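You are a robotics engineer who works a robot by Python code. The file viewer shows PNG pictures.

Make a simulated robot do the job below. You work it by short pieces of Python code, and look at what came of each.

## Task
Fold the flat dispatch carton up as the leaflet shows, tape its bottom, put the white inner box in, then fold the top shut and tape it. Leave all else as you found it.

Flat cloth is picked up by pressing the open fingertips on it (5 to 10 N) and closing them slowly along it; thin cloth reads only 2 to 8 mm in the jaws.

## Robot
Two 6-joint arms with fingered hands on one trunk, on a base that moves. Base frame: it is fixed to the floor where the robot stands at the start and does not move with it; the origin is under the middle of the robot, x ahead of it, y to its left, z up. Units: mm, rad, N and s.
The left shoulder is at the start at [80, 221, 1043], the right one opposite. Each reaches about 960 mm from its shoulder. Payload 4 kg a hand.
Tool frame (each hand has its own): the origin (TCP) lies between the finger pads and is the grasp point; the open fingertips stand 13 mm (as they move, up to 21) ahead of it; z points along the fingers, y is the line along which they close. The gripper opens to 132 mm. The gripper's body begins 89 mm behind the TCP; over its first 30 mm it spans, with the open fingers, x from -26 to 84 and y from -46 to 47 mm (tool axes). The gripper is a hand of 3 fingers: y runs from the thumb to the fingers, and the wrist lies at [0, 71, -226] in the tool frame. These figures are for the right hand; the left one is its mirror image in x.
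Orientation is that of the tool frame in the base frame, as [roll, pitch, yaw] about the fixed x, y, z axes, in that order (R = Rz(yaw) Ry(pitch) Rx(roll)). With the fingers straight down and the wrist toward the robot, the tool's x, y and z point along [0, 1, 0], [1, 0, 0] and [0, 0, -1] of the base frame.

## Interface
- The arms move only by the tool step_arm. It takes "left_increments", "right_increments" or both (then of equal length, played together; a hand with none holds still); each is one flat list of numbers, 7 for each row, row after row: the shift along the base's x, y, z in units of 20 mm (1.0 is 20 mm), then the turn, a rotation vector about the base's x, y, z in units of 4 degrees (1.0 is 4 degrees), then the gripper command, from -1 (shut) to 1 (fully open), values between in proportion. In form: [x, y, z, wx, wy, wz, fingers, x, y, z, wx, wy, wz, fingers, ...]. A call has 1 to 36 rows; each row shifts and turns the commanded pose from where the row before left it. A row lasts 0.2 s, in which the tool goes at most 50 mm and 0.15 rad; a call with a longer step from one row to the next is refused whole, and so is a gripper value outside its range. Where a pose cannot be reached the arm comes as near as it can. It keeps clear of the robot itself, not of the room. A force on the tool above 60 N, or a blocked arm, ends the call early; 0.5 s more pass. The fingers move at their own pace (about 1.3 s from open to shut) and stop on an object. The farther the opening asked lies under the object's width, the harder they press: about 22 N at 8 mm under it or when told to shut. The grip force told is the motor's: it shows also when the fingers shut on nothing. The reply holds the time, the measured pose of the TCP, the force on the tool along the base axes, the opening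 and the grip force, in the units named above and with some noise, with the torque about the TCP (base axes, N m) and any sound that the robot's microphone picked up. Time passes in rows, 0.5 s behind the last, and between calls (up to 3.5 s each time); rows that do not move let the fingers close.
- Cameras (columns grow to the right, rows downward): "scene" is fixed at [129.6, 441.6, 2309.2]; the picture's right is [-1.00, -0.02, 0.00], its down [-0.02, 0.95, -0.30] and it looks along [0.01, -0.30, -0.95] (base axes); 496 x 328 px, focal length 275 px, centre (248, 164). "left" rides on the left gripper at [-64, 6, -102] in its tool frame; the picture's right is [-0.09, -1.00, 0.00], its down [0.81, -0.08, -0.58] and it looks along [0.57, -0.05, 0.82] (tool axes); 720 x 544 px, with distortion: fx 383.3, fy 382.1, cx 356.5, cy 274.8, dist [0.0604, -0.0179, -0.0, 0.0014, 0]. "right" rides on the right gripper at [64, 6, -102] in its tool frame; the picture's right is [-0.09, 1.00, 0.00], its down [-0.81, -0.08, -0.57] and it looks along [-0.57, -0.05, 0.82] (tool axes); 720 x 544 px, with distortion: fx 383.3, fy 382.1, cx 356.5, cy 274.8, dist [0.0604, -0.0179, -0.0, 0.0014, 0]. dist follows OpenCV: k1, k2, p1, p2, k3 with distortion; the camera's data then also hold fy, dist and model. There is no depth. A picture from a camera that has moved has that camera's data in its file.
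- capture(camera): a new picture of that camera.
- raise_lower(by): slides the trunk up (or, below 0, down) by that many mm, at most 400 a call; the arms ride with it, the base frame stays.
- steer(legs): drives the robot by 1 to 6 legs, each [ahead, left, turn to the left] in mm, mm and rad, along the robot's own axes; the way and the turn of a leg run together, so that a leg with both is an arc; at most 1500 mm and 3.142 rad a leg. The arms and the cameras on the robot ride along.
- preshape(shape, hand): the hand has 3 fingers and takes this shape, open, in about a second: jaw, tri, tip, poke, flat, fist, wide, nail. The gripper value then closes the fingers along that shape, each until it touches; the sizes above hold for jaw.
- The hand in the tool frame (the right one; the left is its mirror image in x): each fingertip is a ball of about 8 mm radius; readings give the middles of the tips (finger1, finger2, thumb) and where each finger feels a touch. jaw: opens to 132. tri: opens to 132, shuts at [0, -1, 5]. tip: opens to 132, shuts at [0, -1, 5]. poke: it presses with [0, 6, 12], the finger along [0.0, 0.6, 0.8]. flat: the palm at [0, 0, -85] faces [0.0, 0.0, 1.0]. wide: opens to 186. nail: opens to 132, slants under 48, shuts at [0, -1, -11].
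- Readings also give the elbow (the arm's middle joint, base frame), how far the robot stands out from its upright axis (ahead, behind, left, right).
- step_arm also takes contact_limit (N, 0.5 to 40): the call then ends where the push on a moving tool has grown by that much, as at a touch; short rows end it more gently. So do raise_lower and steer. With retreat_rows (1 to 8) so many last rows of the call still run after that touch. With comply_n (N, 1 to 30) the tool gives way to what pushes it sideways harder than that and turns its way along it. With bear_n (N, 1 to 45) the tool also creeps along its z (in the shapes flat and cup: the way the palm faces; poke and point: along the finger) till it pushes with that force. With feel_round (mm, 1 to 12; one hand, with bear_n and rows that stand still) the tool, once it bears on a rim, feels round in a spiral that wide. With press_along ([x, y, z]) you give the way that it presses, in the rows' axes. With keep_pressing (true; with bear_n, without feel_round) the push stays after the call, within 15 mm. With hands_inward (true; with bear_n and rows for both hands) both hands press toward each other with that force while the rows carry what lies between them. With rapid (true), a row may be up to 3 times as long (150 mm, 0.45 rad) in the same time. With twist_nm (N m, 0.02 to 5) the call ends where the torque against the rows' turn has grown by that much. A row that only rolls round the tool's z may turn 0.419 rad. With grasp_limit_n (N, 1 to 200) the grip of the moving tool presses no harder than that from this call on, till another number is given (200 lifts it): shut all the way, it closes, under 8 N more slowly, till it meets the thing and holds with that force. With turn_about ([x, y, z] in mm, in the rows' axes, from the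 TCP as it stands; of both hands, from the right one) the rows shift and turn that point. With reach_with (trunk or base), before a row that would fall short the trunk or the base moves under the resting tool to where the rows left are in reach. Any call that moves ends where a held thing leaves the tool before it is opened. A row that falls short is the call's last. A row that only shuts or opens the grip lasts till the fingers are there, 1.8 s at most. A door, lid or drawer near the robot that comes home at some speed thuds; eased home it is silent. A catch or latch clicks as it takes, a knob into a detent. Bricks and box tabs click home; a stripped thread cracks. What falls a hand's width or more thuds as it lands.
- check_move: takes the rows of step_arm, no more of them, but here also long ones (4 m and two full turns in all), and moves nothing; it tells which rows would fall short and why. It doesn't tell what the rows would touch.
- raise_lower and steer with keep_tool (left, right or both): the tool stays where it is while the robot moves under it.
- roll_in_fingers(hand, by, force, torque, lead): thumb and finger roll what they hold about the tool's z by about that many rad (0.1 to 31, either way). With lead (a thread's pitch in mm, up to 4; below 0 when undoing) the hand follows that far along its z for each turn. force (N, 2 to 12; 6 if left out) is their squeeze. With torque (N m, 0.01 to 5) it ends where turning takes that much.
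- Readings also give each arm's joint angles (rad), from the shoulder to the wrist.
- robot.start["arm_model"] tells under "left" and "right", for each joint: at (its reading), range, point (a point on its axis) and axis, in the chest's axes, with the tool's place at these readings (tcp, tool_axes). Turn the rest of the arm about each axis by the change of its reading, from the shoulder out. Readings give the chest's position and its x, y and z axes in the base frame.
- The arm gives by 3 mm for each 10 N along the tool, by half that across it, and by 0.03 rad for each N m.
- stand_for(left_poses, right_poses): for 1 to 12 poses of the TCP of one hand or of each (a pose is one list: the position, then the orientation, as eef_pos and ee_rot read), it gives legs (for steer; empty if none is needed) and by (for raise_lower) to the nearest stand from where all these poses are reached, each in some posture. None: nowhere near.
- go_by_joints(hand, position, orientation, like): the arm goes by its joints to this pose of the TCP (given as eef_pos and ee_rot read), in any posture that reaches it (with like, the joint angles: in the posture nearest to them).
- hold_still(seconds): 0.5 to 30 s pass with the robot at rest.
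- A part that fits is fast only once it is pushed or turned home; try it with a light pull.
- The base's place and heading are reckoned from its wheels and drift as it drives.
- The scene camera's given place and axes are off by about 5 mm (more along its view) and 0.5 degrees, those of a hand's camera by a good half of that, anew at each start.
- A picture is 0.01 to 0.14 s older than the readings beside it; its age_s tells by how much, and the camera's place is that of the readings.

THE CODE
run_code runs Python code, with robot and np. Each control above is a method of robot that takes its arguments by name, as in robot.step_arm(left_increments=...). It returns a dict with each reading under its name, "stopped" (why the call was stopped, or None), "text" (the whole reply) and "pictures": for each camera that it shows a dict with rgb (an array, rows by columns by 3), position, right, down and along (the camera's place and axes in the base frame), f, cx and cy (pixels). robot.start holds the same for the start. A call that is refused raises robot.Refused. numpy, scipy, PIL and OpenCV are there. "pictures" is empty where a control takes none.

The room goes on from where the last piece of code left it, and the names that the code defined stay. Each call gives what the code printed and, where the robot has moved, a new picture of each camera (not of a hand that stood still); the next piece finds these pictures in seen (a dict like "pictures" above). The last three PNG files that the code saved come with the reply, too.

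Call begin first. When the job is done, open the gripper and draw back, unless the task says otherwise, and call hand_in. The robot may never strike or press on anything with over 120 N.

Request:
begin()

```text
The code runs in /workdir/runs/start0.
time: 0.0
left_eef_pos: [727.3, 220.3, 497.3]
left_ee_rot: [2.643, -0.002, 1.571]
left_wrist_force: [-0.3, 0.1, 0.7]
left_ft_torque: [0.03, -0.01, 0.03]
left_opening: 131.7
left_finger_force: 0.0
left_shape: jaw
left_fingertips: [[-11.6, 74.2, 4.6], [12.5, 73.5, 4.8], [-0.5, -75.0, 3.7]]
left_joint angles: [0.0, 0.649, 0.0, 0.929, 0.0, -1.773, 0.0]
left_elbow: [339.1, 223.1, 766.8]
right_eef_pos: [238.0, -243.2, 1098.2]
right_ee_rot: [-3.14, 0.0, 1.572]
right_wrist_force: [-0.4, -0.2, 0.1]
right_ft_torque: [-0.04, 0.04, 0.01]
right_opening: 131.9
right_finger_force: 0.0
right_shape: jaw
right_fingertips: [[11.9, 73.8, 5.3], [-12.5, 73.7, 4.5], [0.5, -75.4, 4.0]]
right_joint angles: [0.101, 1.396, 0.0, 2.309, 0.068, 1.883, -0.058]
right_elbow: [450.3, -258.8, 1014.6]
trunk travel left (down, up): [-295.0, 545.0]
robot x, y, heading: [-0.4, 1.4, -0.004]
stands out: [807.0, 290.0, 292.0, 313.0]
chest position: [3.5, -0.3, 1041.8]
chest axes: [[1.0, 0.0, -0.0033], [0.0, 1.0, 0.0001], [0.0033, -0.0001, 1.0]]
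at 0 s; pictures: scene, right, left
```

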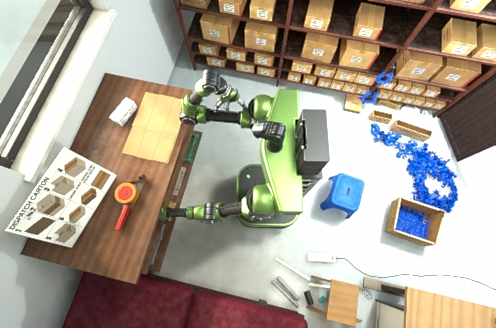

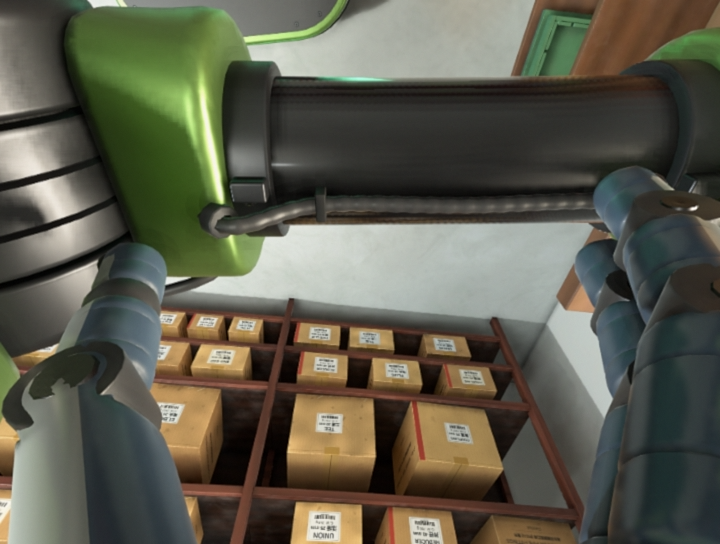

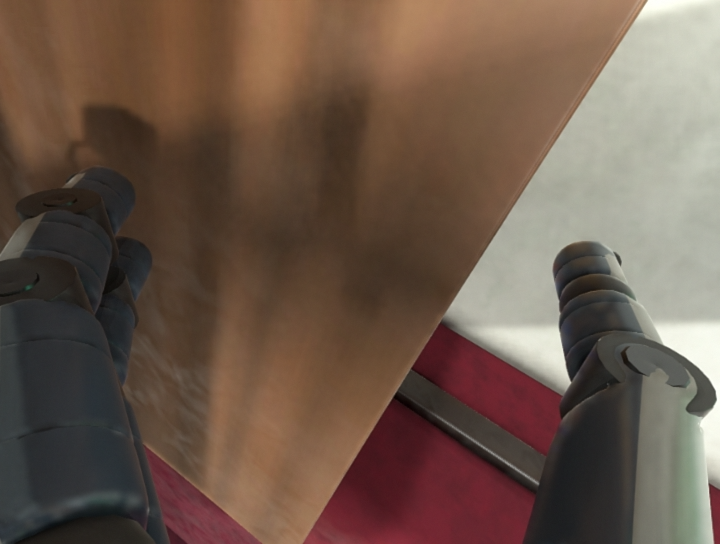

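```python
from PIL import Image
import cv2
s=robot.start
print(s.keys())
print(s['arm_model'])
for k,v in s['pictures'].items(): print(k,{a:b for a,b in v.items() if a!='rgb'})
im=Image.fromarray(s['pictures']['scene']['rgb']).crop((0,50,260,310)).resize((1300,1300),Image.BICUBIC); im.save('a.png')
```

```text
dict_keys(['stopped', 'text', 'time', 'left_eef_pos', 'left_ee_rot', 'left_wrist_force', 'left_ft_torque', 'left_opening', 'left_finger_force', 'left_shape', 'left_fingertips', 'left_joint angles', 'left_elbow', 'right_eef_pos', 'right_ee_rot', 'right_wrist_force', 'right_ft_torque', 'right_opening', 'right_finger_force', 'right_shape', 'right_fingertips', 'right_joint angles', 'right_elbow', 'trunk travel left (down, up)', 'robot x, y, heading', 'stands out', 'chest position', 'chest axes', 'pictures', 'arm_model'])
{'left': {'at': [0.0, 0.65014, 0.0, 0.92782, 0.0, -1.77378, 0.00017], 'range': [[-1.8675, 1.8675], [-1.15192, 2.16421], [0.0, 0.0], [0.03491, 2.56563], [-2.86234, 2.86234], [-2.00713, 2.00713], [-3.00197, 3.00197]], 'point': [[76.2, 221.0, 104.0], [76.6, 221.0, 0.4], [145.0, 221.0, -89.0], [334.7, 221.0, -274.3], [444.5, 221.0, -311.1], [677.0, 221.0, -308.7], [663.7, 221.0, -377.4]], 'axis': [[-0.0033, 0.0001, 1.0], [0.0, -1.0, 0.0001], [0.0, 0.0, 0.0], [0.0, -1.0, 0.0001], [-0.9999, -0.0001, -0.0105], [0.0, -1.0, 0.0002], [0.1913, 0.0002, 0.9815]], 'slides': [False, False, False, False, False, False, False], 'tcp': [724.5, 220.9, -540.3], 'tool_axes': [[-0.0003, 1.0, -0.0001], [0.8749, 0.0003, 0.4844], [0.4844, 0.0, -0.8749]]}, 'right': {'at': [0.10175, 1.39661, 0.0, 2.30925, 0.06842, 1.88338, -0.05707], 'range': [[-1.8675, 1.8675], [-1.15192, 2.16421], [0.0, 0.0], [0.03491, 2.56563], [-2.86234, 2.86234], [-2.00713, 2.00713], [-3.00197, 3.00197]], 'point':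 [[76.2, -220.7, 104.0], [76.6, -220.7, 0.4], [186.9, -231.9, -18.7], [450.6, -258.8, -25.9], [423.9, -256.1, 86.7], [299.5, -243.5, 282.8], [254.8, -243.5, 229.0]], 'axis': [[0.0033, -0.0001, -1.0], [-0.1015, -0.9948, -0.0002], [0.0, 0.0, 0.0], [-0.1015, -0.9948, -0.0002], [-0.5348, 0.0544, 0.8432], [-0.044, -0.9984, 0.0366], [-0.6385, -0.0001, -0.7696]], 'slides': [False, False, False, False, False, False, False], 'tcp': [230.1, -243.5, 56.9], 'tool_axes': [[0.0001, 1.0, -0.0002], [1.0, -0.0001, 0.0055], [0.0055, -0.0002, -1.0]]}}
scene {'position': array([ 129.6,  441.6, 2309.2]), 'right': array([-0.9998, -0.0213,  0.    ]), 'down': array([-0.0203,  0.9522, -0.3047]), 'along': array([ 0.0065, -0.3046, -0.9525]), 'f': 274.8, 'cx': 248.0, 'cy': 164.0, 'age_s': 0.026}
right {'position': array([ 244.3, -178.6, 1199.1]), 'right': array([ 9.956e-01, -9.390e-02, -3.000e-04]), 'down': array([-0.0767, -0.8147,  0.5747]), 'along': array([-0.0541, -0.5721, -0.8184]), 'f': 383.3, 'cx': 356.5, 'cy': 274.8, 'fy': 382.1, 'dist': array([ 0.0604, -0.0179, -0.    ,  0.0014,  0.    ]), 'model': 'radial', 'age_s': 0.029}
left {'position': array([685. , 158.5, 590.5]), 'right': array([-0.8741, -0.0926, -0.4768]), 'down': array([-0.3419,  0.8147,  0.4685]), 'along': array([ 0.345 ,  0.5726, -0.7437]), 'f': 383.3, 'cx': 356.5, 'cy': 274.8, 'fy': 382.1, 'dist': array([ 0.0604, -0.0179, -0.    ,  0.0014,  0.    ]), 'model': 'radial', 'age_s': 0.023}
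at 0 s; pictures: a.png
```

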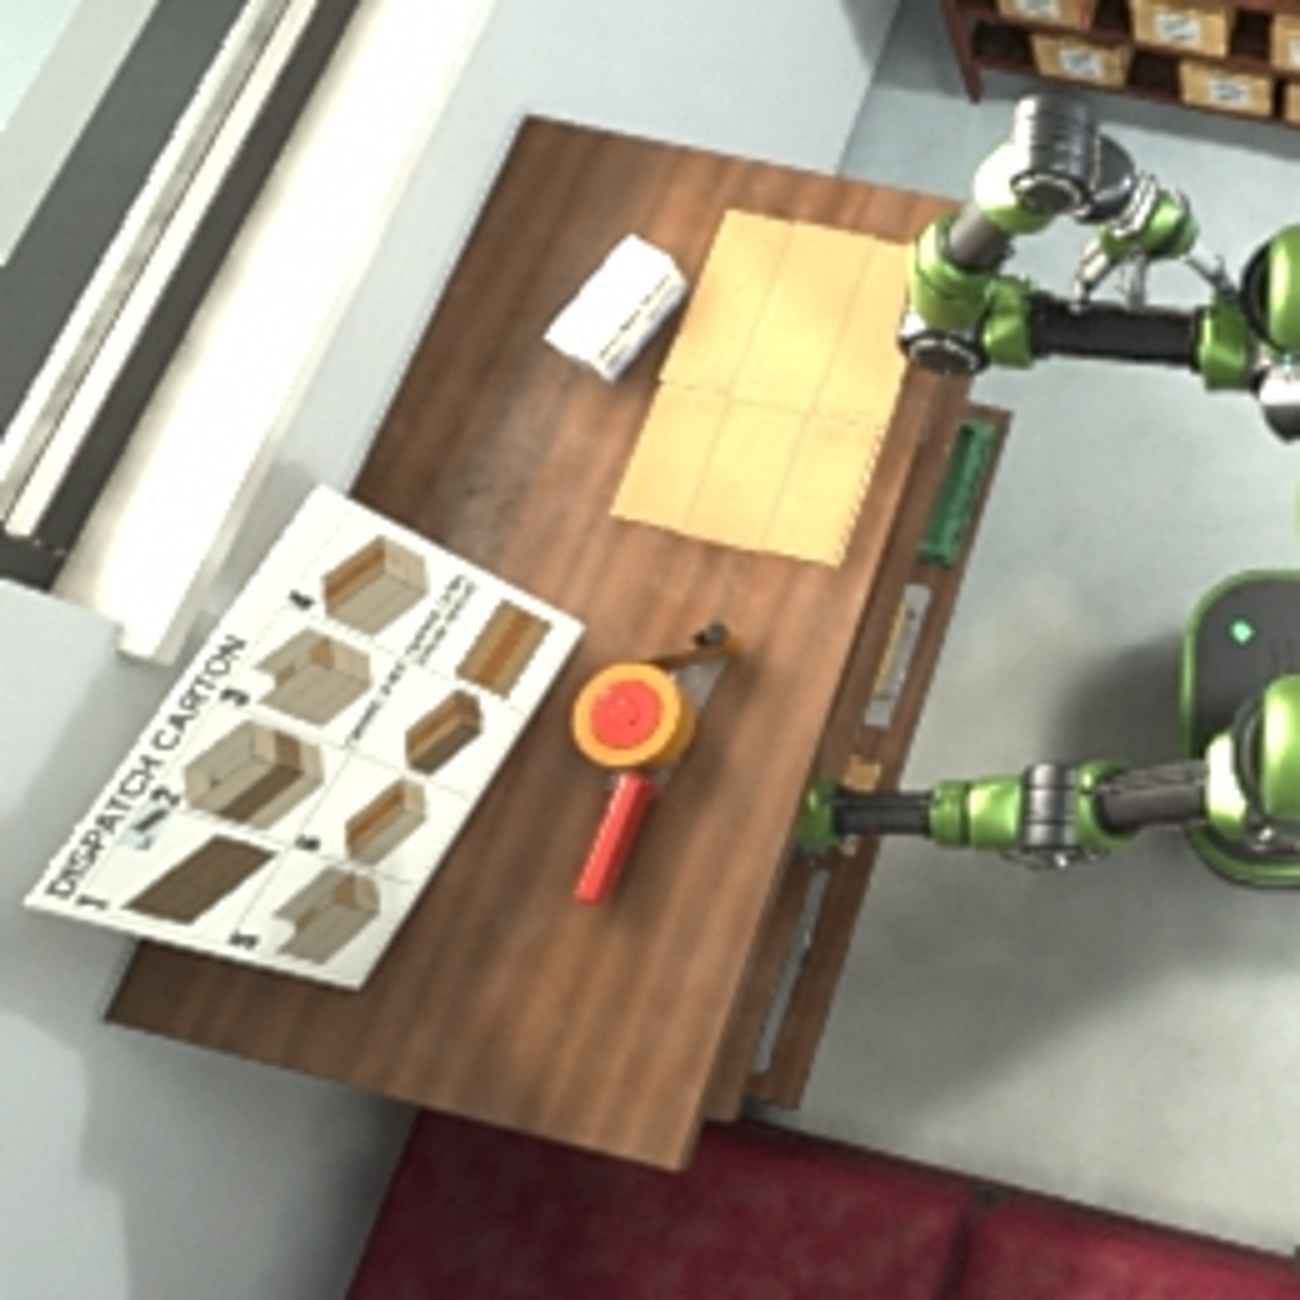

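```python
lib = r'''
import numpy as np, cv2
from PIL import Image, ImageDraw
from scipy.spatial.transform import Rotation as Rot
np.set_printoptions(precision=3, suppress=True, linewidth=160)
def Kd(p):
    K=np.array([[p['f'],0,p['cx']],[0,p.get('fy',p['f']),p['cy']],[0,0,1.]])
    return K,np.array(p.get('dist',np.zeros(5)),float)
def CR(p):
    return np.array([p['right'],p['down'],p['along']]).T
def ray(p,uv):
    K,d=Kd(p)
    n=cv2.undistortPoints(np.array([[uv]],float),K,d)[0,0]
    v=CR(p)@np.array([n[0],n[1],1.]); return np.array(p['position'],float),v/np.linalg.norm(v)
def onz(p,uv,z):
    o,v=ray(p,uv); return o+v*(z-o[2])/v[2]
def onplane(p,uv,p0,n):
    o,v=ray(p,uv); n=np.array(n,float); return o+v*((np.array(p0)-o)@n)/(v@n)
def proj(p,P):
    K,d=Kd(p); P=np.atleast_2d(np.array(P,float))
    c=(P-np.array(p['position']))@CR(p)
    return cv2.projectPoints(c,np.zeros(3),np.zeros(3),K,d)[0][:,0].squeeze()
def tri(*obs):
    A=np.zeros((3,3));b=np.zeros(3);L=[]
    for p,uv in obs:
        o,v=ray(p,uv);M=np.eye(3)-np.outer(v,v);A+=M;b+=M@o;L.append((M,o))
    X=np.linalg.solve(A,b)
    return X,[round(float(np.linalg.norm(M@(X-o))),1) for M,o in L]
def crop(p,box,k,name,grid=0):
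    im=Image.fromarray(p['rgb']).crop(box); im=im.resize((im.width*k,im.height*k),Image.BICUBIC)
    if grid:
        d=ImageDraw.Draw(im)
        for x in range((box[0]//grid+1)*grid,box[2],grid):
            X=(x-box[0]+.5)*k; d.line([(X,0),(X,8)],fill=(255,0,0)); d.text((X+2,8),str(x),fill=(255,0,0))
            for y in range((box[1]//grid+1)*grid,box[3],grid):
                Y=(y-box[1]+.5)*k; d.ellipse([X-1,Y-1,X+1,Y+1],fill=(0,0,255))
        for y in range((box[1]//grid+1)*grid,box[3],grid):
            Y=(y-box[1]+.5)*k; d.line([(0,Y),(8,Y)],fill=(255,0,0)); d.text((10,Y-5),str(y),fill=(255,0,0))
    im.save(name)
'''
open('lib1.py','w').write(lib); exec(lib)
sc=s['pictures']['scene']
def c5(x,y): return (x/5-.5,y/5+50-.5)
for z in (700,750,800,850,900):
    P=[onz(sc,c5(*q),z)[:2] for q in [(527,117),(107,1020),(688,1170),(950,200)]]
    print(z,P)
    print('   carton',[onz(sc,c5(*q),z)[:2] for q in [(727,211),(612,514),(837,566),(910,245)]])
```

```text
700 [array([1138.54 , -709.662]), array([1393.63 ,  476.984]), array([724.569, 616.715]), array([ 545.533, -591.027])]
   carton [array([ 843.406, -567.7  ]), array([ 928.014, -132.809]), array([640.013, -70.772]), array([ 592.832, -521.146])]
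750 [array([1107.191, -673.891]), array([1354.355,  475.884]), array([706.083, 611.274]), array([ 532.609, -558.942])]
   carton [array([ 821.227, -536.34 ]), array([ 903.206, -114.961]), array([624.154, -54.852]), array([ 578.439, -491.232])]
800 [array([1075.842, -638.119]), array([1315.08 ,  474.785]), array([687.596, 605.833]), array([ 519.686, -526.857])]
   carton [array([ 799.048, -504.98 ]), array([878.398, -97.114]), array([608.294, -38.932]), array([ 564.045, -461.319])]
850 [array([1044.493, -602.348]), array([1275.804,  473.686]), array([669.11 , 600.392]), array([ 506.762, -494.772])]
   carton [array([ 776.869, -473.619]), array([853.59 , -79.266]), array([592.435, -23.011]), array([ 549.652, -431.405])]
900 [array([1013.144, -566.577]), array([1236.529,  472.586]), array([650.623, 594.951]), array([ 493.838, -462.687])]
   carton [array([ 754.69 , -442.259]), array([828.783, -61.418]), array([576.576,  -7.091]), array([ 535.259, -401.491])]
at 0 s; pictures: none, as the robot has not moved
```

```python
lib2 = r'''
last={}
def upd(r):
    global last
    last=r; return r
def pose(h,r=None):
    r=r or last
    return np.array(r[h+'_eef_pos'],float), Rot.from_euler('xyz',r[h+'_ee_rot']).as_matrix()
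G={'left':1.0,'right':1.0}
def g_of(mm): return float(np.clip(mm/66.-1,-1,1))
def rows_between(p0,R0,p1,R1,g,n):
    dp=(np.array(p1,float)-p0)/n/20.
    w=Rot.from_matrix(R1@R0.T).as_rotvec()/n/np.radians(4)
    return [list(dp)+list(w)+[g] for _ in range(n)]
def nrows(p0,R0,p1,R1,v=30,w=0.1):
    return max(1,int(np.ceil(np.linalg.norm(np.array(p1)-p0)/v)),int(np.ceil(Rot.from_matrix(R1@R0.T).magnitude()/w)))
def flat(rows): return [float(x) for r in rows for x in r]
def show(r,hands=('left','right')):
    if r['stopped']: print('STOPPED:',r['stopped'])
    for h in hands:
        print(h,'pos',np.round(r[h+'_eef_pos'],1),'rot',np.round(r[h+'_ee_rot'],3),'F',r[h+'_wrist_force'],'open',r[h+'_opening'],'gf',r[h+'_finger_force'])
    for l in r['text'].split('\n'):
        k=l.split(':')[0]
        if k not in KNOWN and not k.startswith('at '): print('  >',l)
KNOWN=set(s.keys())
def path(wps,v=30,w=0.1,quiet=False,check=False,**kw):
    """wps: {hand:[(pos,R,g),...]} same number of waypoints per hand; None keeps"""
    hands=list(wps); cur={h:pose(h) for h in hands}; rows={h:[] for h in hands}; gg=dict(G)
    for i in range(len(wps[hands[0]])):
        tg={}
        for h in hands:
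            q=list(wps[h][i])+[None]*3
            p=cur[h][0] if q[0] is None else np.array(q[0],float); R=cur[h][1] if q[1] is None else q[1]
            if q[2] is not None: gg[h]=q[2]
            tg[h]=(p,R)
        n=max(nrows(*cur[h],*tg[h],v,w) for h in hands)
        for h in hands:
            rows[h]+=rows_between(*cur[h],*tg[h],gg[h],n); cur[h]=tg[h]
    N=len(rows[hands[0]])
    if check:
        r=robot.check_move(**{h+'_increments':flat(rows[h][:36]) for h in hands}); print(r['text']); return r
    for k in range(0,N,36):
        r=upd(robot.step_arm(**{h+'_increments':flat(rows[h][k:k+36]) for h in hands},**kw))
        for h in hands: G[h]=rows[h][min(N,k+36)-1][6]
        if r['stopped']: break
    if not quiet or r['stopped']: show(r,hands)
    return r
def mv(h,p=None,R=None,g=None,**kw): return path({h:[(p,R,g)]},**kw)
def rel(h,d,g=None,**kw): return mv(h,pose(h)[0]+np.array(d,float),None,g,**kw)
def cap(c):
    r=robot.capture(camera=c); return r['pictures'][c]
def frame(z,y):
    z=np.array(z,float);z/=np.linalg.norm(z);y=np.array(y,float);y=y-z*(y@z);y/=np.linalg.norm(y)
    return np.array([np.cross(y,z),y,z]).T
def eul(R): return [float(x) for x in Rot.from_matrix(R).as_euler('xyz')]
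def Rz(a): return Rot.from_euler('z',a,degrees=True).as_matrix()
def Rax(ax,a): 
    ax=np.array(ax,float); return Rot.from_rotvec(ax/np.linalg.norm(ax)*np.radians(a)).as_matrix()
'''
open('lib2.py','w').write(lib2); exec(lib2); upd(s)
r=rel('left',[-250,0,0],contact_limit=8)
print(r['text'])
```

```text
left pos [570.2 221.4 495.2] rot [ 2.636 -0.001  1.571] F [-1.1, -0.5, 0.5] open 131.7 gf 0.0
  > left hand out of reach, approached as far as the arm can: row 6 (row 6: joint 5 at its end (1 is at the shoulder); short by 10.0 mm and 0.0 rad)
  > left joints allow a turn about the tool's z of: [2.967, -2.967]
time: 7.3
left_eef_pos: [570.2, 221.4, 495.2]
left_ee_rot: [2.636, -0.001, 1.571]
left_wrist_force: [-1.1, -0.5, 0.5]
left_ft_torque: [0.02, 0.03, -0.01]
left_opening: 131.7
left_finger_force: 0.0
left_shape: jaw
left_fingertips: [[-11.6, 74.2, 4.6], [12.5, 73.5, 4.8], [-0.5, -75.0, 3.7]]
left_joint angles: [0.002, 0.168, 0.0, 1.656, 0.0, -2.014, -0.002]
left_elbow: [177.6, 222.2, 678.5]
left hand out of reach, approached as far as the arm can: row 6 (row 6: joint 5 at its end (1 is at the shoulder); short by 10.0 mm and 0.0 rad)
right_eef_pos: [238.2, -243.4, 1097.8]
right_ee_rot: [-3.14, 0.0, 1.572]
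right_wrist_force: [0.0, -0.7, 0.5]
right_ft_torque: [-0.01, -0.03, 0.0]
right_opening: 131.9
right_finger_force: 0.1
right_shape: jaw
right_fingertips: [[11.9, 73.8, 5.3], [-12.5, 73.7, 4.5], [0.5, -75.4, 4.0]]
right_joint angles: [0.101, 1.393, 0.0, 2.309, 0.068, 1.887, -0.058]
right_elbow: [452.8, -258.5, 1014.3]
left joints allow a turn about the tool's z of: [2.967, -2.967]
trunk travel left (down, up): [-295.0, 545.0]
robot x, y, heading: [-0.4, 1.4, -0.004]
stands out: [649.0, 290.0, 292.0, 314.0]
chest position: [3.9, -1.2, 1042.5]
chest axes: [[1.0, 0.0, -0.0026], [0.0, 1.0, 0.0001], [0.0026, -0.0001, 1.0]]
at 7 s; pictures: scene, left
```

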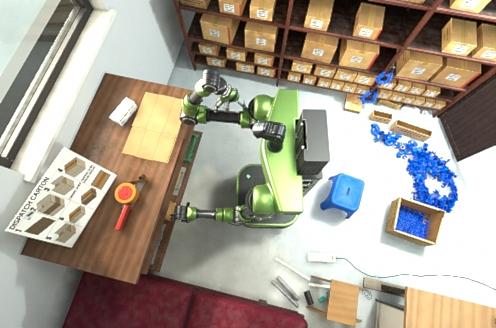

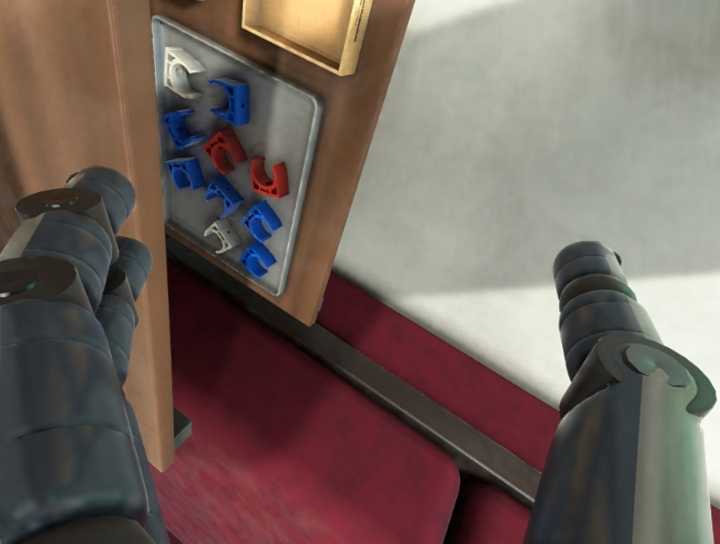

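```python
DOWN=frame([0,0,-1],[1,0,0])
path({'left':[([400,221,500],DOWN)]},check=True)
r=mv('left',[400,221,500],DOWN)
print(r['stands out'],r['left_elbow'],r['left_joint angles'])
```

```text
left hand would fall short: row 1, 2, 3, 4, 5, 6 (row 1: joint 5 at its end (1 is at the shoulder); short by 28.0 mm and 0.087 rad; the last pose is in reach with the trunk moved by 200.0 mm; with reach_with the robot looks for a place from which the rows are in reach)
left fingertips at the last pose, as now bent (base frame): [[474.0, 209.0, 496.0], [474.0, 233.0, 496.0], [325.0, 221.0, 497.0]]
left pos [570.1 222.  494.4] rot [ 2.636 -0.001  1.571] F [0.0, 0.1, 0.0] open 131.7 gf 0.1
  > left hand out of reach, approached as far as the arm can: row 1 (row 1: joint 5 at its end (1 is at the shoulder); short by 27.0 mm and 0.087 rad)
  > left joints allow a turn about the tool's z of: [2.967, -2.967]
[648.0, 290.0, 292.0, 314.0] [178.2, 219.8, 680.5] [0.002, 0.166, 0.0, 1.658, -0.002, -2.012, -0.002]
at 8 s; pictures: scene
```

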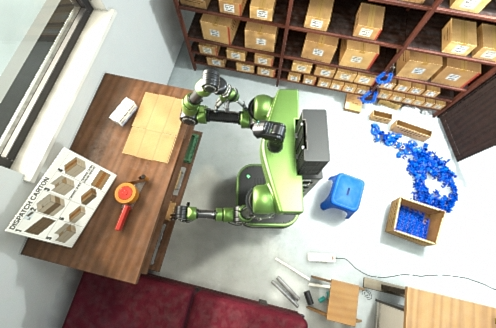

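```python
lib3 = r'''
from scipy.optimize import least_squares
AM=robot.start['arm_model']
IDX=[0,1,3,4,5,6]
def chest(r=None):
    r=r or last
    return np.array(r['chest position'],float), np.array(r['chest axes'],float).T
def rodr(ax,a):
    x,y,z=ax;c=np.cos(a);s_=np.sin(a);C=1-c
    return np.array([[c+x*x*C,x*y*C-z*s_,x*z*C+y*s_],[y*x*C+z*s_,c+y*y*C,y*z*C-x*s_],[z*x*C-y*s_,z*y*C+x*s_,c+z*z*C]])
_AM={h:dict(at=np.array(AM[h]['at']),pt=np.array(AM[h]['point']),ax=np.array([np.array(a)/(np.linalg.norm(a) or 1) for a in AM[h]['axis']]),tcp=np.array(AM[h]['tcp']),R=np.array(AM[h]['tool_axes']).T,rg=np.array(AM[h]['range'])) for h in AM}
def fk(h,q,ch=None):
    m=_AM[h]; cp,cR=ch or chest()
    R=cR.copy();t=cp.copy();pts=[]
    for i in range(7):
        pts.append(R@m['pt'][i]+t)
        if i==2: continue
        Ri=rodr(m['ax'][i],q[i]-m['at'][i]); ti=m['pt'][i]-Ri@m['pt'][i]
        t=R@ti+t;R=R@Ri
    return R@m['tcp']+t,R@m['R'],np.array(pts)
def q7(x): q=np.zeros(7);q[IDX]=x;return q
def ik(h,p,R,q0=None,ch=None):
    m=_AM[h]; q0=np.array(last[h+'_joint angles'] if q0 is None else q0,float)
    lo,hi=m['rg'][IDX].T
    def f(x):
        a,b,_=fk(h,q7(x),ch); return np.r_[(a-p),200*Rot.from_matrix(b@R.T).as_rotvec()]
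    o=least_squares(f,np.clip(q0[IDX],lo+1e-4,hi-1e-4),bounds=(lo,hi),max_nfev=60)
    q=q7(o.x); return q,float(np.linalg.norm(o.fun)),float(min((o.x-lo).min(),(hi-o.x).min()))
def ikall(h,p,R,ch=None,n=14,seed=0):
    rg=np.random.default_rng(seed);m=_AM[h];out=[]
    for k in range(n):
        q0=rg.uniform(m['rg'][:,0],m['rg'][:,1])*0.8; q0[0]*=0.3
        q,e,mg=ik(h,np.array(p,float),R,q0,ch)
        if e<1 and not any(np.abs(q-o[0]).max()<0.05 for o in out): out.append((q,round(mg,2)))
    return out
'''
open('lib3.py','w').write(lib3); exec(lib3)
for h in ('left','right'):
    a,b,pts=fk(h,last[h+'_joint angles']); print(a,pose(h)[0],Rot.from_matrix(b@pose(h)[1].T).magnitude()); print(pts)
print(onz(sc,(328,195),300),onz(sc,(322,207),0),onz(sc,(360,215),0))
```

```text
[569.343 221.106 496.973] [570.1 222.  494.4] 0.005316862057716948
[[  80.37   219.89  1146.324]
 [  80.501  219.9   1042.723]
 [  99.141  219.946  931.711]
 [ 180.136  220.126  679.199]
 [ 295.569  220.361  669.951]
 [ 520.635  220.811  728.323]
 [ 507.694  220.919  659.554]]
[ 235.207 -244.398 1098.016] [ 238.2 -243.4 1097.8] 0.004394319085095573
[[  80.37  -221.81  1146.28 ]
 [  80.501 -221.8   1042.679]
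 [ 190.689 -232.908 1022.891]
 [ 454.361 -259.607 1014.046]
 [ 428.384 -256.982 1126.817]
 [ 305.24  -244.57  1323.721]
 [ 260.389 -244.564 1270.046]]
[-454.411   27.526  300.   ] [-484.328   69.105    0.   ] [-796.678  129.077    0.   ]
at 8 s; pictures: none, as the robot has not moved
```

```python
q=np.array(last['left_joint angles']); q[1]-=0.2; q[5]+=0.06; q[3]+=0.05
p,R,pts=fk('left',q); print(p,R,pts)
r=mv('left',p,R)
print(r['stands out'],r['left_elbow'],r['left_joint angles'])
```

```text
[477.663 220.923 429.548] [[-0.     0.913  0.409]
 [ 1.    -0.     0.001]
 [ 0.001  0.409 -0.913]] [[  80.37   219.89  1146.324]
 [  80.501  219.9   1042.723]
 [  76.715  219.901  930.221]
 [ 105.929  219.978  666.651]
 [ 218.684  220.207  640.256]
 [ 449.946  220.669  664.339]
 [ 430.876  220.768  597.012]]
left pos [477.9 220.8 429. ] rot [2.712 0.001 1.571] F [0.1, 0.2, -0.2] open 131.7 gf 0.1
  > left joints allow a turn about the tool's z of: [2.967, -2.967]
[558.0, 290.0, 292.0, 313.0] [105.3, 221.3, 669.2] [0.0, -0.042, 0.0, 1.719, 0.0, -1.944, 0.002]
at 9 s; pictures: scene, left
```

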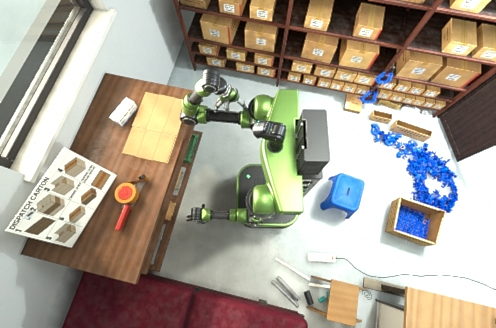

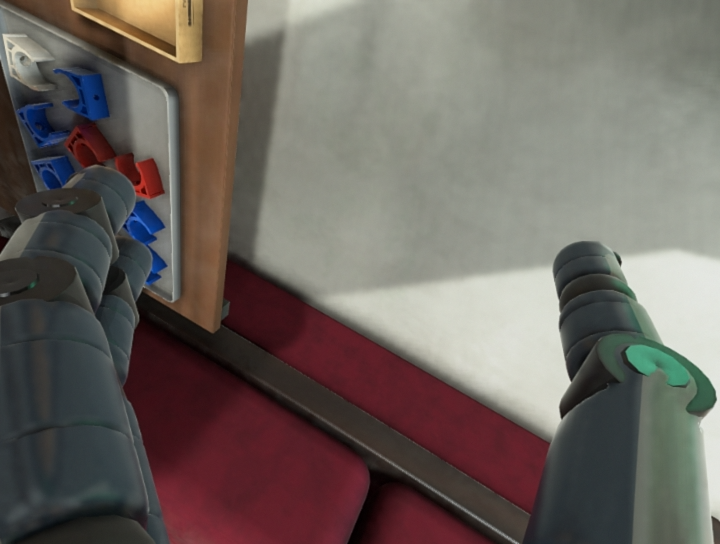

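```python
r=upd(robot.raise_lower(by=400)); show(r); print(r['chest position'],r['trunk travel left (down, up)'])
for yaw in range(0,360,45):
    R=Rz(yaw)@DOWN
    print(yaw,'L',[(np.round(q[IDX],2).tolist(),m) for q,m in ikall('left',[700,100,1050],R,n=8)])
```

```text
left pos [476.7 219.5 829. ] rot [2.716 0.001 1.57 ] F [-0.5, -0.5, 0.1] open 131.7 gf 0.0
right pos [ 238.4 -243.4 1497.6] rot [-3.14   0.     1.572] F [-1.1, 0.8, -0.1] open 131.9 gf 0.1
[2.3, 1.3, 1443.3] [-695.0, 145.0]
0 L []
45 L []
90 L [([-0.08, 0.77, 1.14, -2.43, 1.77, -1.29], 0.24), ([-0.08, 0.77, 1.14, 0.71, -1.77, 1.85], 0.24)]
135 L [([-0.13, 0.63, 1.39, -2.73, 1.44, -0.59], 0.13)]
180 L [([-0.22, 0.59, 1.45, -0.14, -1.36, -2.94], 0.06)]
225 L [([-0.29, 0.69, 1.28, 2.54, 1.59, 0.95], 0.32), ([-0.29, 0.68, 1.29, -0.6, -1.59, -2.19], 0.42)]
270 L [([-0.3, 0.86, 0.95, 2.42, 1.95, 1.64], 0.05), ([-0.3, 0.86, 0.96, -0.72, -1.95, -1.5], 0.05)]
315 L []
at 15 s; pictures: scene, right, left
```

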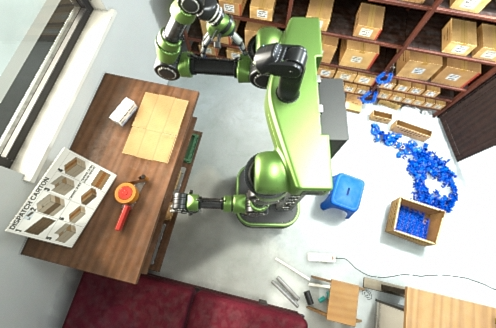

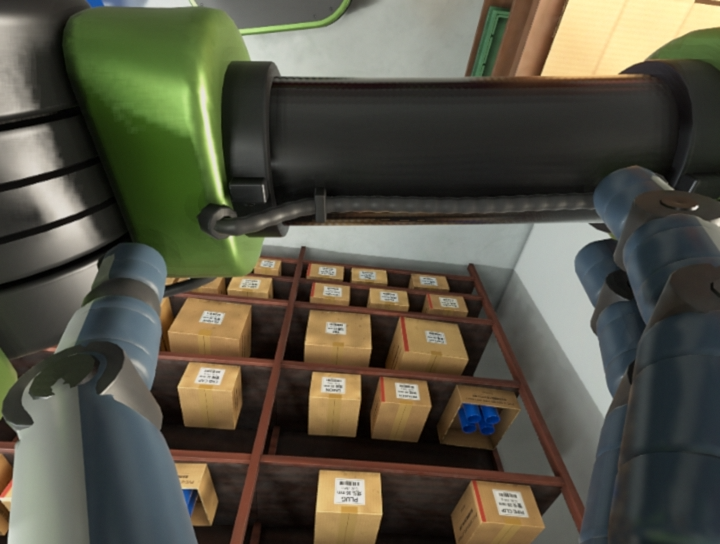

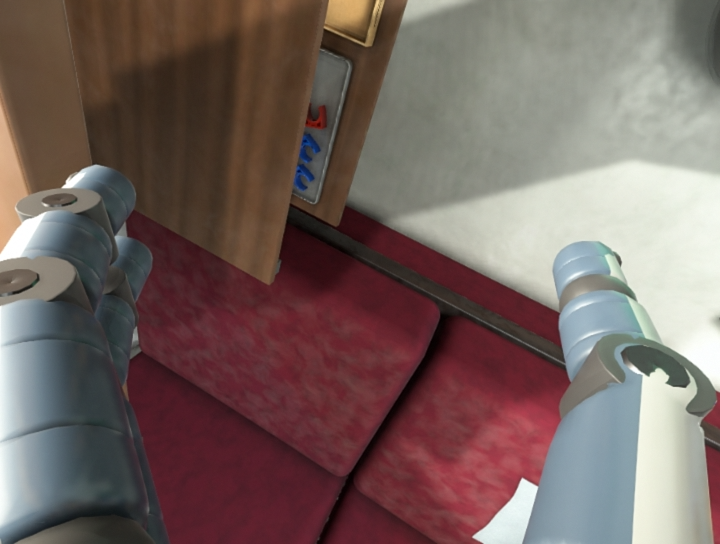

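```python
lib4 = r'''
CAM={'left':dict(p=np.array([-64,6,-102.]),R=np.array([[-0.09,-1,0],[0.81,-0.08,-0.58],[0.57,-0.05,0.82]]).T),
     'right':dict(p=np.array([64,6,-102.]),R=np.array([[-0.09,1,0],[-0.81,-0.08,-0.57],[-0.57,-0.05,0.82]]).T)}
for h in CAM:
    _p,_R=pose(h,robot.start); _c=robot.start['pictures'][h]
    CAM[h]['p']=_R.T@(_c['position']-_p); CAM[h]['R']=Rot.from_matrix(_R.T@CR(_c)).as_matrix()
def lookposes(h,c,t,step=30,ch=None):
    c=np.array(c,float);a=np.array(t,float)-c;a/=np.linalg.norm(a);out=[]
    d0=np.array([0,0,-1.]) if abs(a[2])<0.97 else np.array([-1.,0,0])
    for roll in range(0,360,step):
        Rc=Rax(a,roll)@frame(a,d0)
        R=Rc@CAM[h]['R'].T;p=c-R@CAM[h]['p']
        for q,m in ikall(h,p,R,ch,n=5): out.append((roll,p,R,q,m))
    return out
def jpath(h,q1,n=None,check=False,**kw):
    q0=np.array(last[h+'_joint angles']);q1=np.array(q1)
    n=n or max(2,int(np.abs(q1-q0).max()/0.15)+1)
    W=[fk(h,q0+(q1-q0)*k/n) for k in range(1,n+1)]
    if check:
        for p,R,pts in W: print(np.round(p),'wrist',np.round(pts[5]),'elbow',np.round(pts[3]))
        return
    return path({h:[(p,R) for p,R,_ in W]},**kw)
def gj(h,p,R,like=None):
    kw={} if like is None else dict(like=[float(x) for x in like])
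    r=upd(robot.go_by_joints(hand=h,position=[float(x) for x in p],orientation=eul(R),**kw)); show(r,[h]); print('  q',r[h+'_joint angles']); return r
'''
open('lib4.py','w').write(lib4); exec(lib4)
R=frame([0.9,0,-0.43],[0,0,1])
print(ik('left',np.array([520,221,1100.]),R))
path({'left':[([490,221,950],frame([0.7,0,-0.7],[0,0,1])),([530,221,1100],R)]},check=True)
for q in [(25,902),(323,486),(585,627),(360,989)]: print([onz(sc,c5(*q),z) for z in (870,1000,1150)])
for roll,p,R,q,m in lookposes('left',[750,250,1250],[1100,250,950]): print(roll,p,q,m)
```

```text
(array([-0.005, -0.145,  0.   ,  2.424, -0.002, -1.854,  0.004]), 5.873737035001262e-13, 0.14142522213250297)
every row is in reach
left fingertips at the last pose, as now bent (base frame): [[567.0, 210.0, 1165.0], [567.0, 234.0, 1165.0], [502.0, 222.0, 1031.0]]
[array([1375.119,  361.08 ,  870.   ]), array([1262.614,  368.353, 1000.   ]), array([1132.8  ,  376.745, 1150.   ])]
[array([1173.333,  -98.558,  870.   ]), array([1079.055,  -49.767, 1000.   ]), array([ 970.272,    6.531, 1150.   ])]
[array([851.939,  58.686, 870.   ]), array([ 786.692,   93.274, 1000.   ]), array([ 711.406,  133.183, 1150.   ])]
[array([1014.587,  438.46 ,  870.   ]), array([ 934.648,  438.744, 1000.   ]), array([ 842.411,  439.071, 1150.   ])]
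0 [ 845.641  248.26  1178.275] [ 0.176  0.506  0.     1.388  1.164 -0.98   0.489] 1.03
0 [ 845.641  248.26  1178.275] [ 0.176  0.506  0.     1.387 -1.978  0.98  -2.653] 0.35
30 [ 844.396  244.601 1176.822] [ 0.247  0.652  0.     1.251  1.043 -1.41   0.171] 0.6
30 [ 844.396  244.601 1176.822] [ 0.247  0.652  0.     1.25  -2.099  1.409 -2.971] 0.03
60 [ 842.127  242.388 1174.175] [ 0.257  0.839  0.     1.06   0.791 -1.711 -0.186] 0.3
60 [ 842.127  242.388 1174.175] [ 0.257  0.84   0.     1.058 -2.35   1.711  2.955] 0.05
90 [ 839.442  242.215 1171.043] [ 0.214  1.028  0.     0.842  0.427 -1.844 -0.593] 0.16
90 [ 839.442  242.215 1171.043] [ 0.214  1.028  0.     0.84  -2.714  1.843  2.548] 0.15
120 [ 837.061  244.128 1168.265] [ 0.134  1.177  0.     0.648  0.02  -1.814 -0.98 ] 0.19
150 [ 835.621  247.615 1166.585] [ 0.037  1.225  0.     0.586 -0.368 -1.709 -1.306] 0.3
180 [ 835.509  251.74  1166.454] [-0.059  1.142  0.     0.717  2.429  1.576  1.518] 0.43
180 [ 835.509  251.74  1166.454] [-0.059  1.141  0.     0.719 -0.713 -1.577 -1.624] 0.43
210 [ 836.754  255.399 1167.906] [-0.135  0.981  0.     0.93   2.166  1.354  1.202] 0.65
210 [ 836.754  255.399 1167.906] [-0.135  0.98   0.     0.931 -0.976 -1.355 -1.94 ] 0.65
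240 [ 839.023  257.612 1170.553] [-0.172  0.793  0.     1.141  2.012  1.028  0.901] 0.85
240 [ 839.023  257.612 1170.553] [-0.172  0.792  0.     1.142 -1.13  -1.028 -2.24 ] 0.76
270 [ 841.708  257.785 1173.686] [-0.153  0.613  0.     1.314  2.007  0.618  0.558] 0.86
270 [ 841.708  257.785 1173.686] [-0.153  0.613  0.     1.314 -1.135 -0.618 -2.583] 0.42
300 [ 844.089  255.872 1176.464] [-0.071  0.483  0.     1.422  2.716  0.214 -0.443] 0.15
300 [ 844.089  255.872 1176.464] [-0.071  0.483  0.     1.422 -0.427 -0.214  2.699] 0.3
330 [ 845.529  252.385 1178.144] [ 0.055  0.442  0.     1.448  1.077 -0.484  0.909] 1.12
330 [ 845.529  252.385 1178.144] [ 0.055  0.442  0.     1.448 -2.064  0.485 -2.233] 0.77
at 15 s; pictures: scene
```

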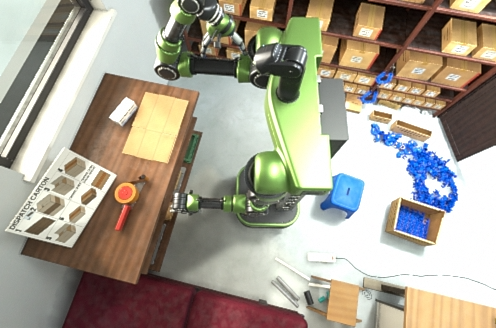

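```python
R1=frame([0.9,0,-0.43],[0,0,1])
path({'left':[([490,221,950],frame([0.7,0,-0.7],[0,0,1])),([530,221,1100],R1)]})
L=[o for o in lookposes('left',[760,320,1290],[1020,215,990]) if o[0]==0]
for o in L: print(o[1],o[3],o[4])
roll,p,R,q,m=max(L,key=lambda o:o[4])
jpath('left',q,check=True)
r=jpath('left',q)
```

```text
left pos [ 532.4  222.  1100.8] rot [ 2.022 -0.002  1.575] F [-0.1, -0.5, 0.7] open 131.7 gf 0.0
  > left joints allow a turn about the tool's z of: [5.934, -5.934]
[ 840.154  285.753 1208.163] [ 0.347  0.75   0.     1.123  1.324 -1.52   0.388] 0.49
[ 840.154  285.753 1208.163] [ 0.346  0.751  0.     1.122 -1.817  1.52  -2.754] 0.25
[ 572.  211. 1092.] wrist [ 400.  235. 1253.] elbow [ 111.  223. 1068.]
[ 613.  204. 1086.] wrist [ 444.  250. 1244.] elbow [ 146.  227. 1073.]
[ 653.  200. 1087.] wrist [ 485.  269. 1238.] elbow [ 181.  234. 1081.]
[ 690.  202. 1093.] wrist [ 524.  291. 1235.] elbow [ 214.  243. 1092.]
[ 726.  208. 1106.] wrist [ 559.  316. 1235.] elbow [ 246.  255. 1107.]
[ 759.  220. 1125.] wrist [ 591.  343. 1238.] elbow [ 275.  268. 1125.]
[ 789.  237. 1148.] wrist [ 620.  372. 1243.] elbow [ 302.  284. 1146.]
[ 816.  259. 1176.] wrist [ 644.  402. 1251.] elbow [ 325.  301. 1169.]
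[ 840.  286. 1208.] wrist [ 663.  433. 1261.] elbow [ 346.  319. 1195.]
left pos [ 838.8  285.1 1207.6] rot [2.725 1.345 2.335] F [0.3, 0.3, -0.6] open 131.7 gf 0.1
  > left joints allow a turn about the tool's z of: [3.665, -2.269]
at 22 s; pictures: scene, left
```

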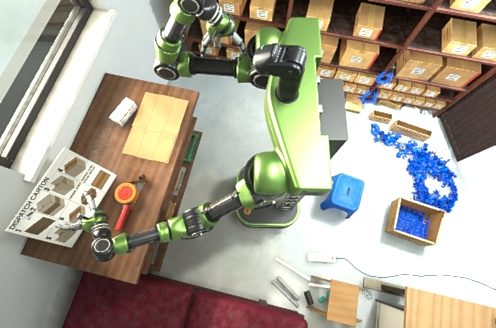

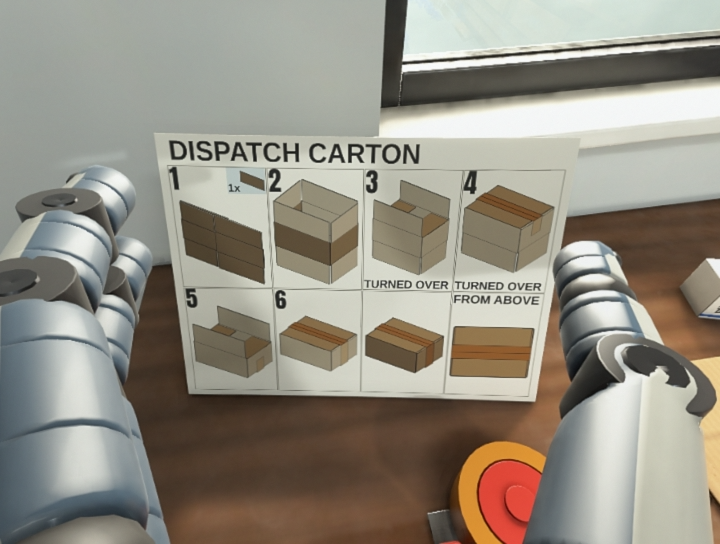

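```python
P1=seen['left']
crop(P1,(160,160,370,400),6,'a.png'); crop(P1,(355,160,575,400),6,'b.png')
```

```text
at 22 s; pictures: a.png, b.png
```

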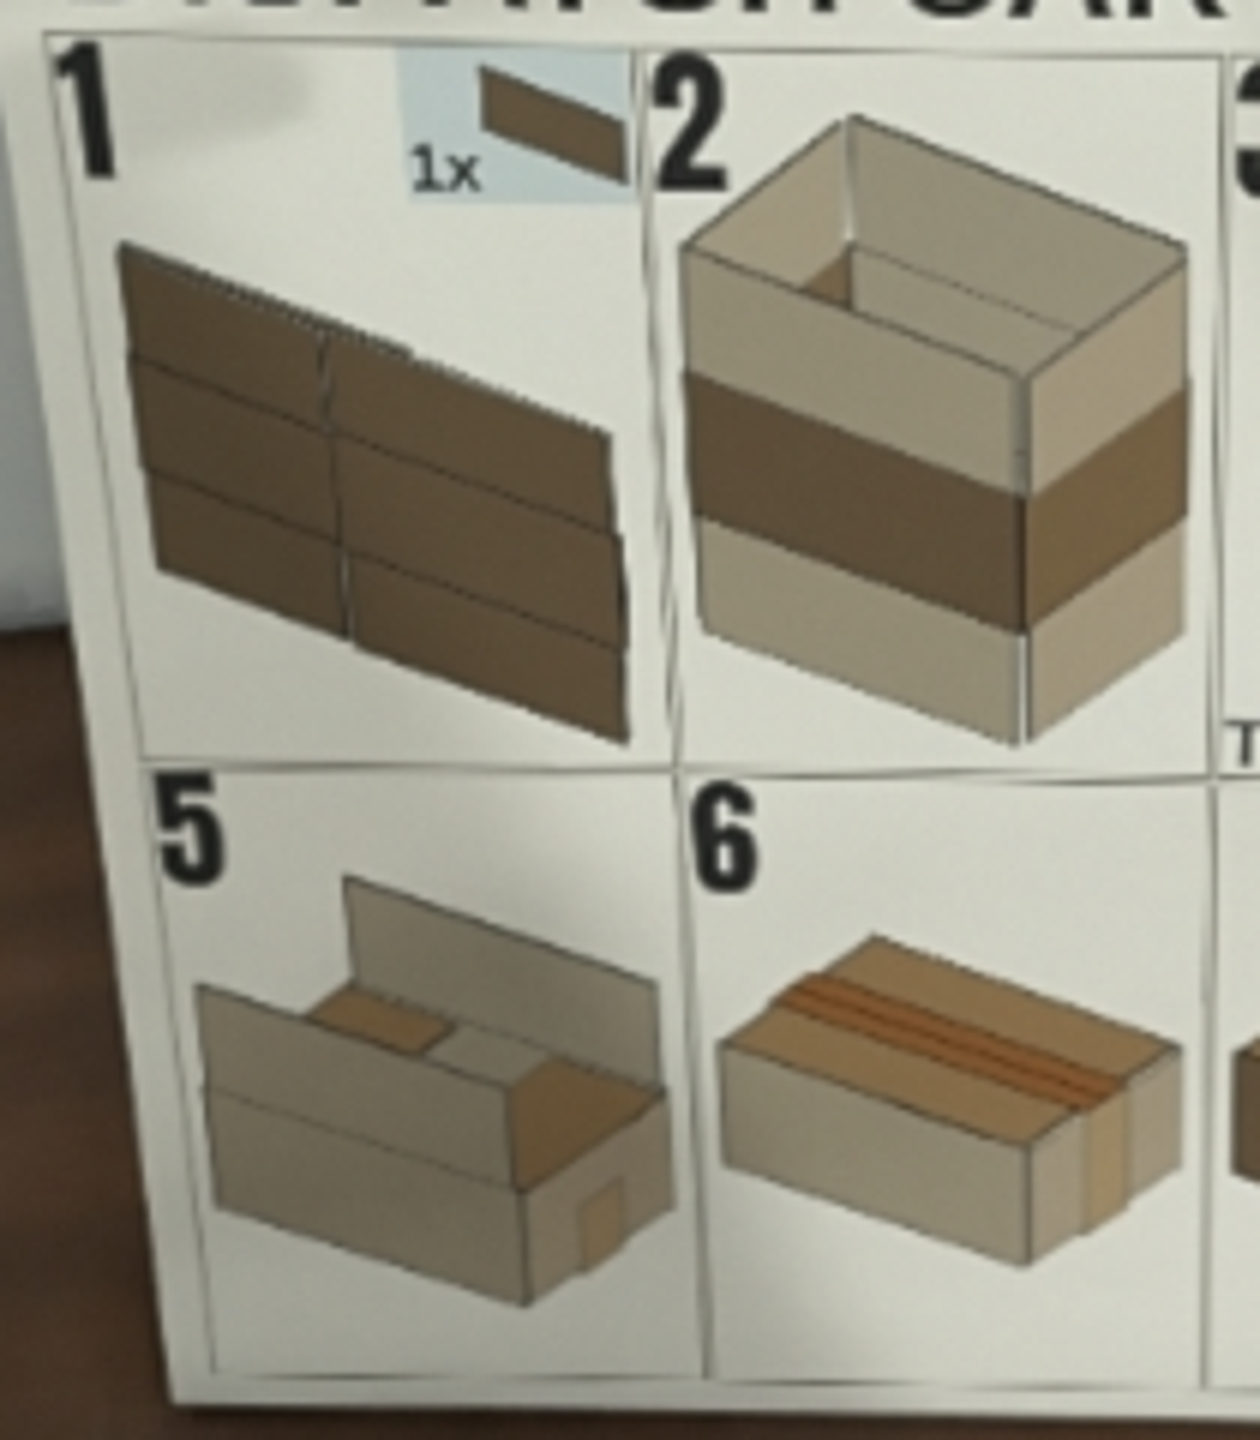

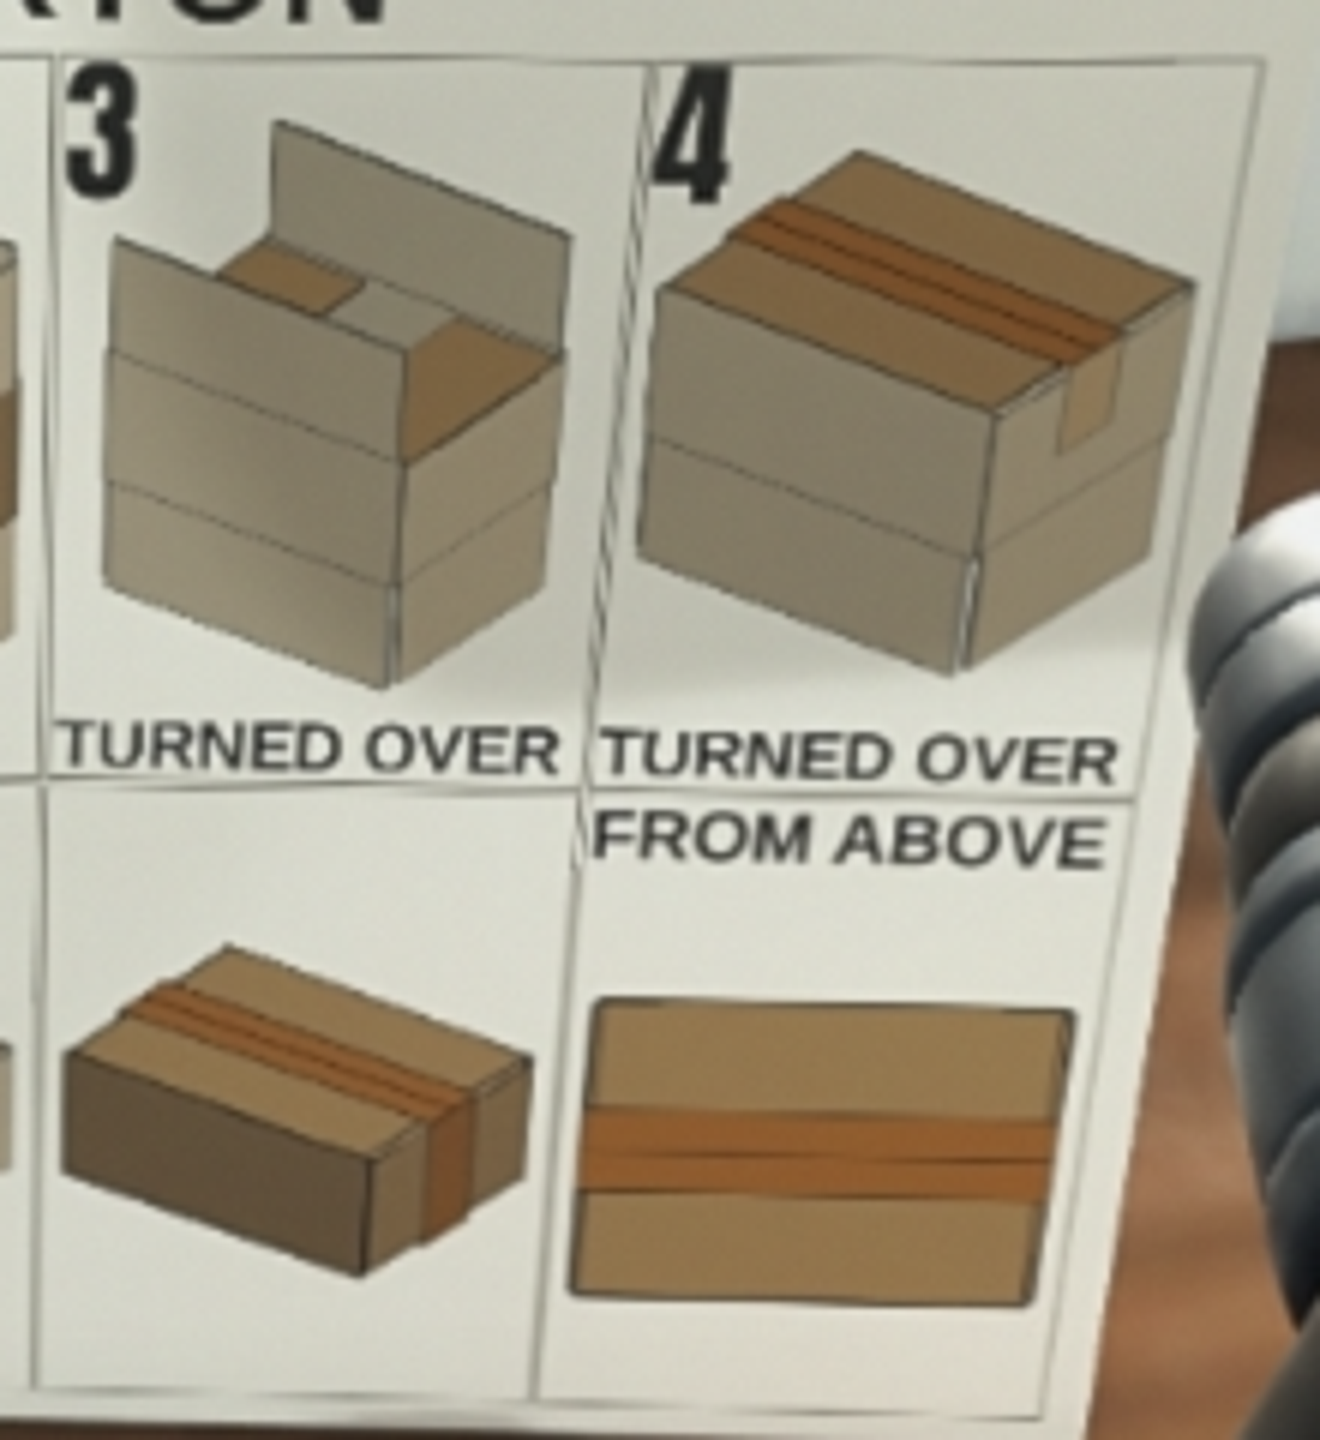

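```python
def bestlook(h,c,t,rolls=None,step=30):
    q0=np.array(last[h+'_joint angles'])
    L=[o for o in lookposes(h,c,t,step) if (rolls is None or o[0] in rolls) and o[4]>0.1]
    L.sort(key=lambda o:np.abs(o[3]-q0).max())
    return L[0]
print(onz(sc,c5(630,715),930),onz(sc,c5(715,638),920),onz(sc,c5(592,900),900))
o=bestlook('left',[690,180,1200],[750,170,890]); print(o)
jpath('left',o[3],check=True)
r=jpath('left',o[3]); V1=cap('left')
```

```text
[760.385 166.418 930.   ] [688.959  80.977 920.   ] [782.566 348.736 900.   ]
(30, array([ 718.422,  170.863, 1084.227]), array([[-0.539,  0.544,  0.643],
       [ 0.466,  0.829, -0.31 ],
       [-0.701,  0.133, -0.7  ]]), array([ 0.146,  0.5  ,  0.   ,  1.536,  0.942, -1.826,  0.856]), 0.18)
[ 804.  233. 1165.] wrist [ 649.  385. 1258.] elbow [ 330.  293. 1168.]
[ 764.  195. 1122.] wrist [ 633.  341. 1254.] elbow [ 313.  272. 1149.]
[ 718.  171. 1084.] wrist [ 612.  299. 1252.] elbow [ 292.  253. 1132.]
left pos [ 716.5  170.7 1083.4] rot [2.953 0.774 2.43 ] F [-0.9, 0.9, 0.3] open 131.7 gf 0.1
  > left joints allow a turn about the tool's z of: [0.349, -2.094]
at 24 s; pictures: scene, left
```

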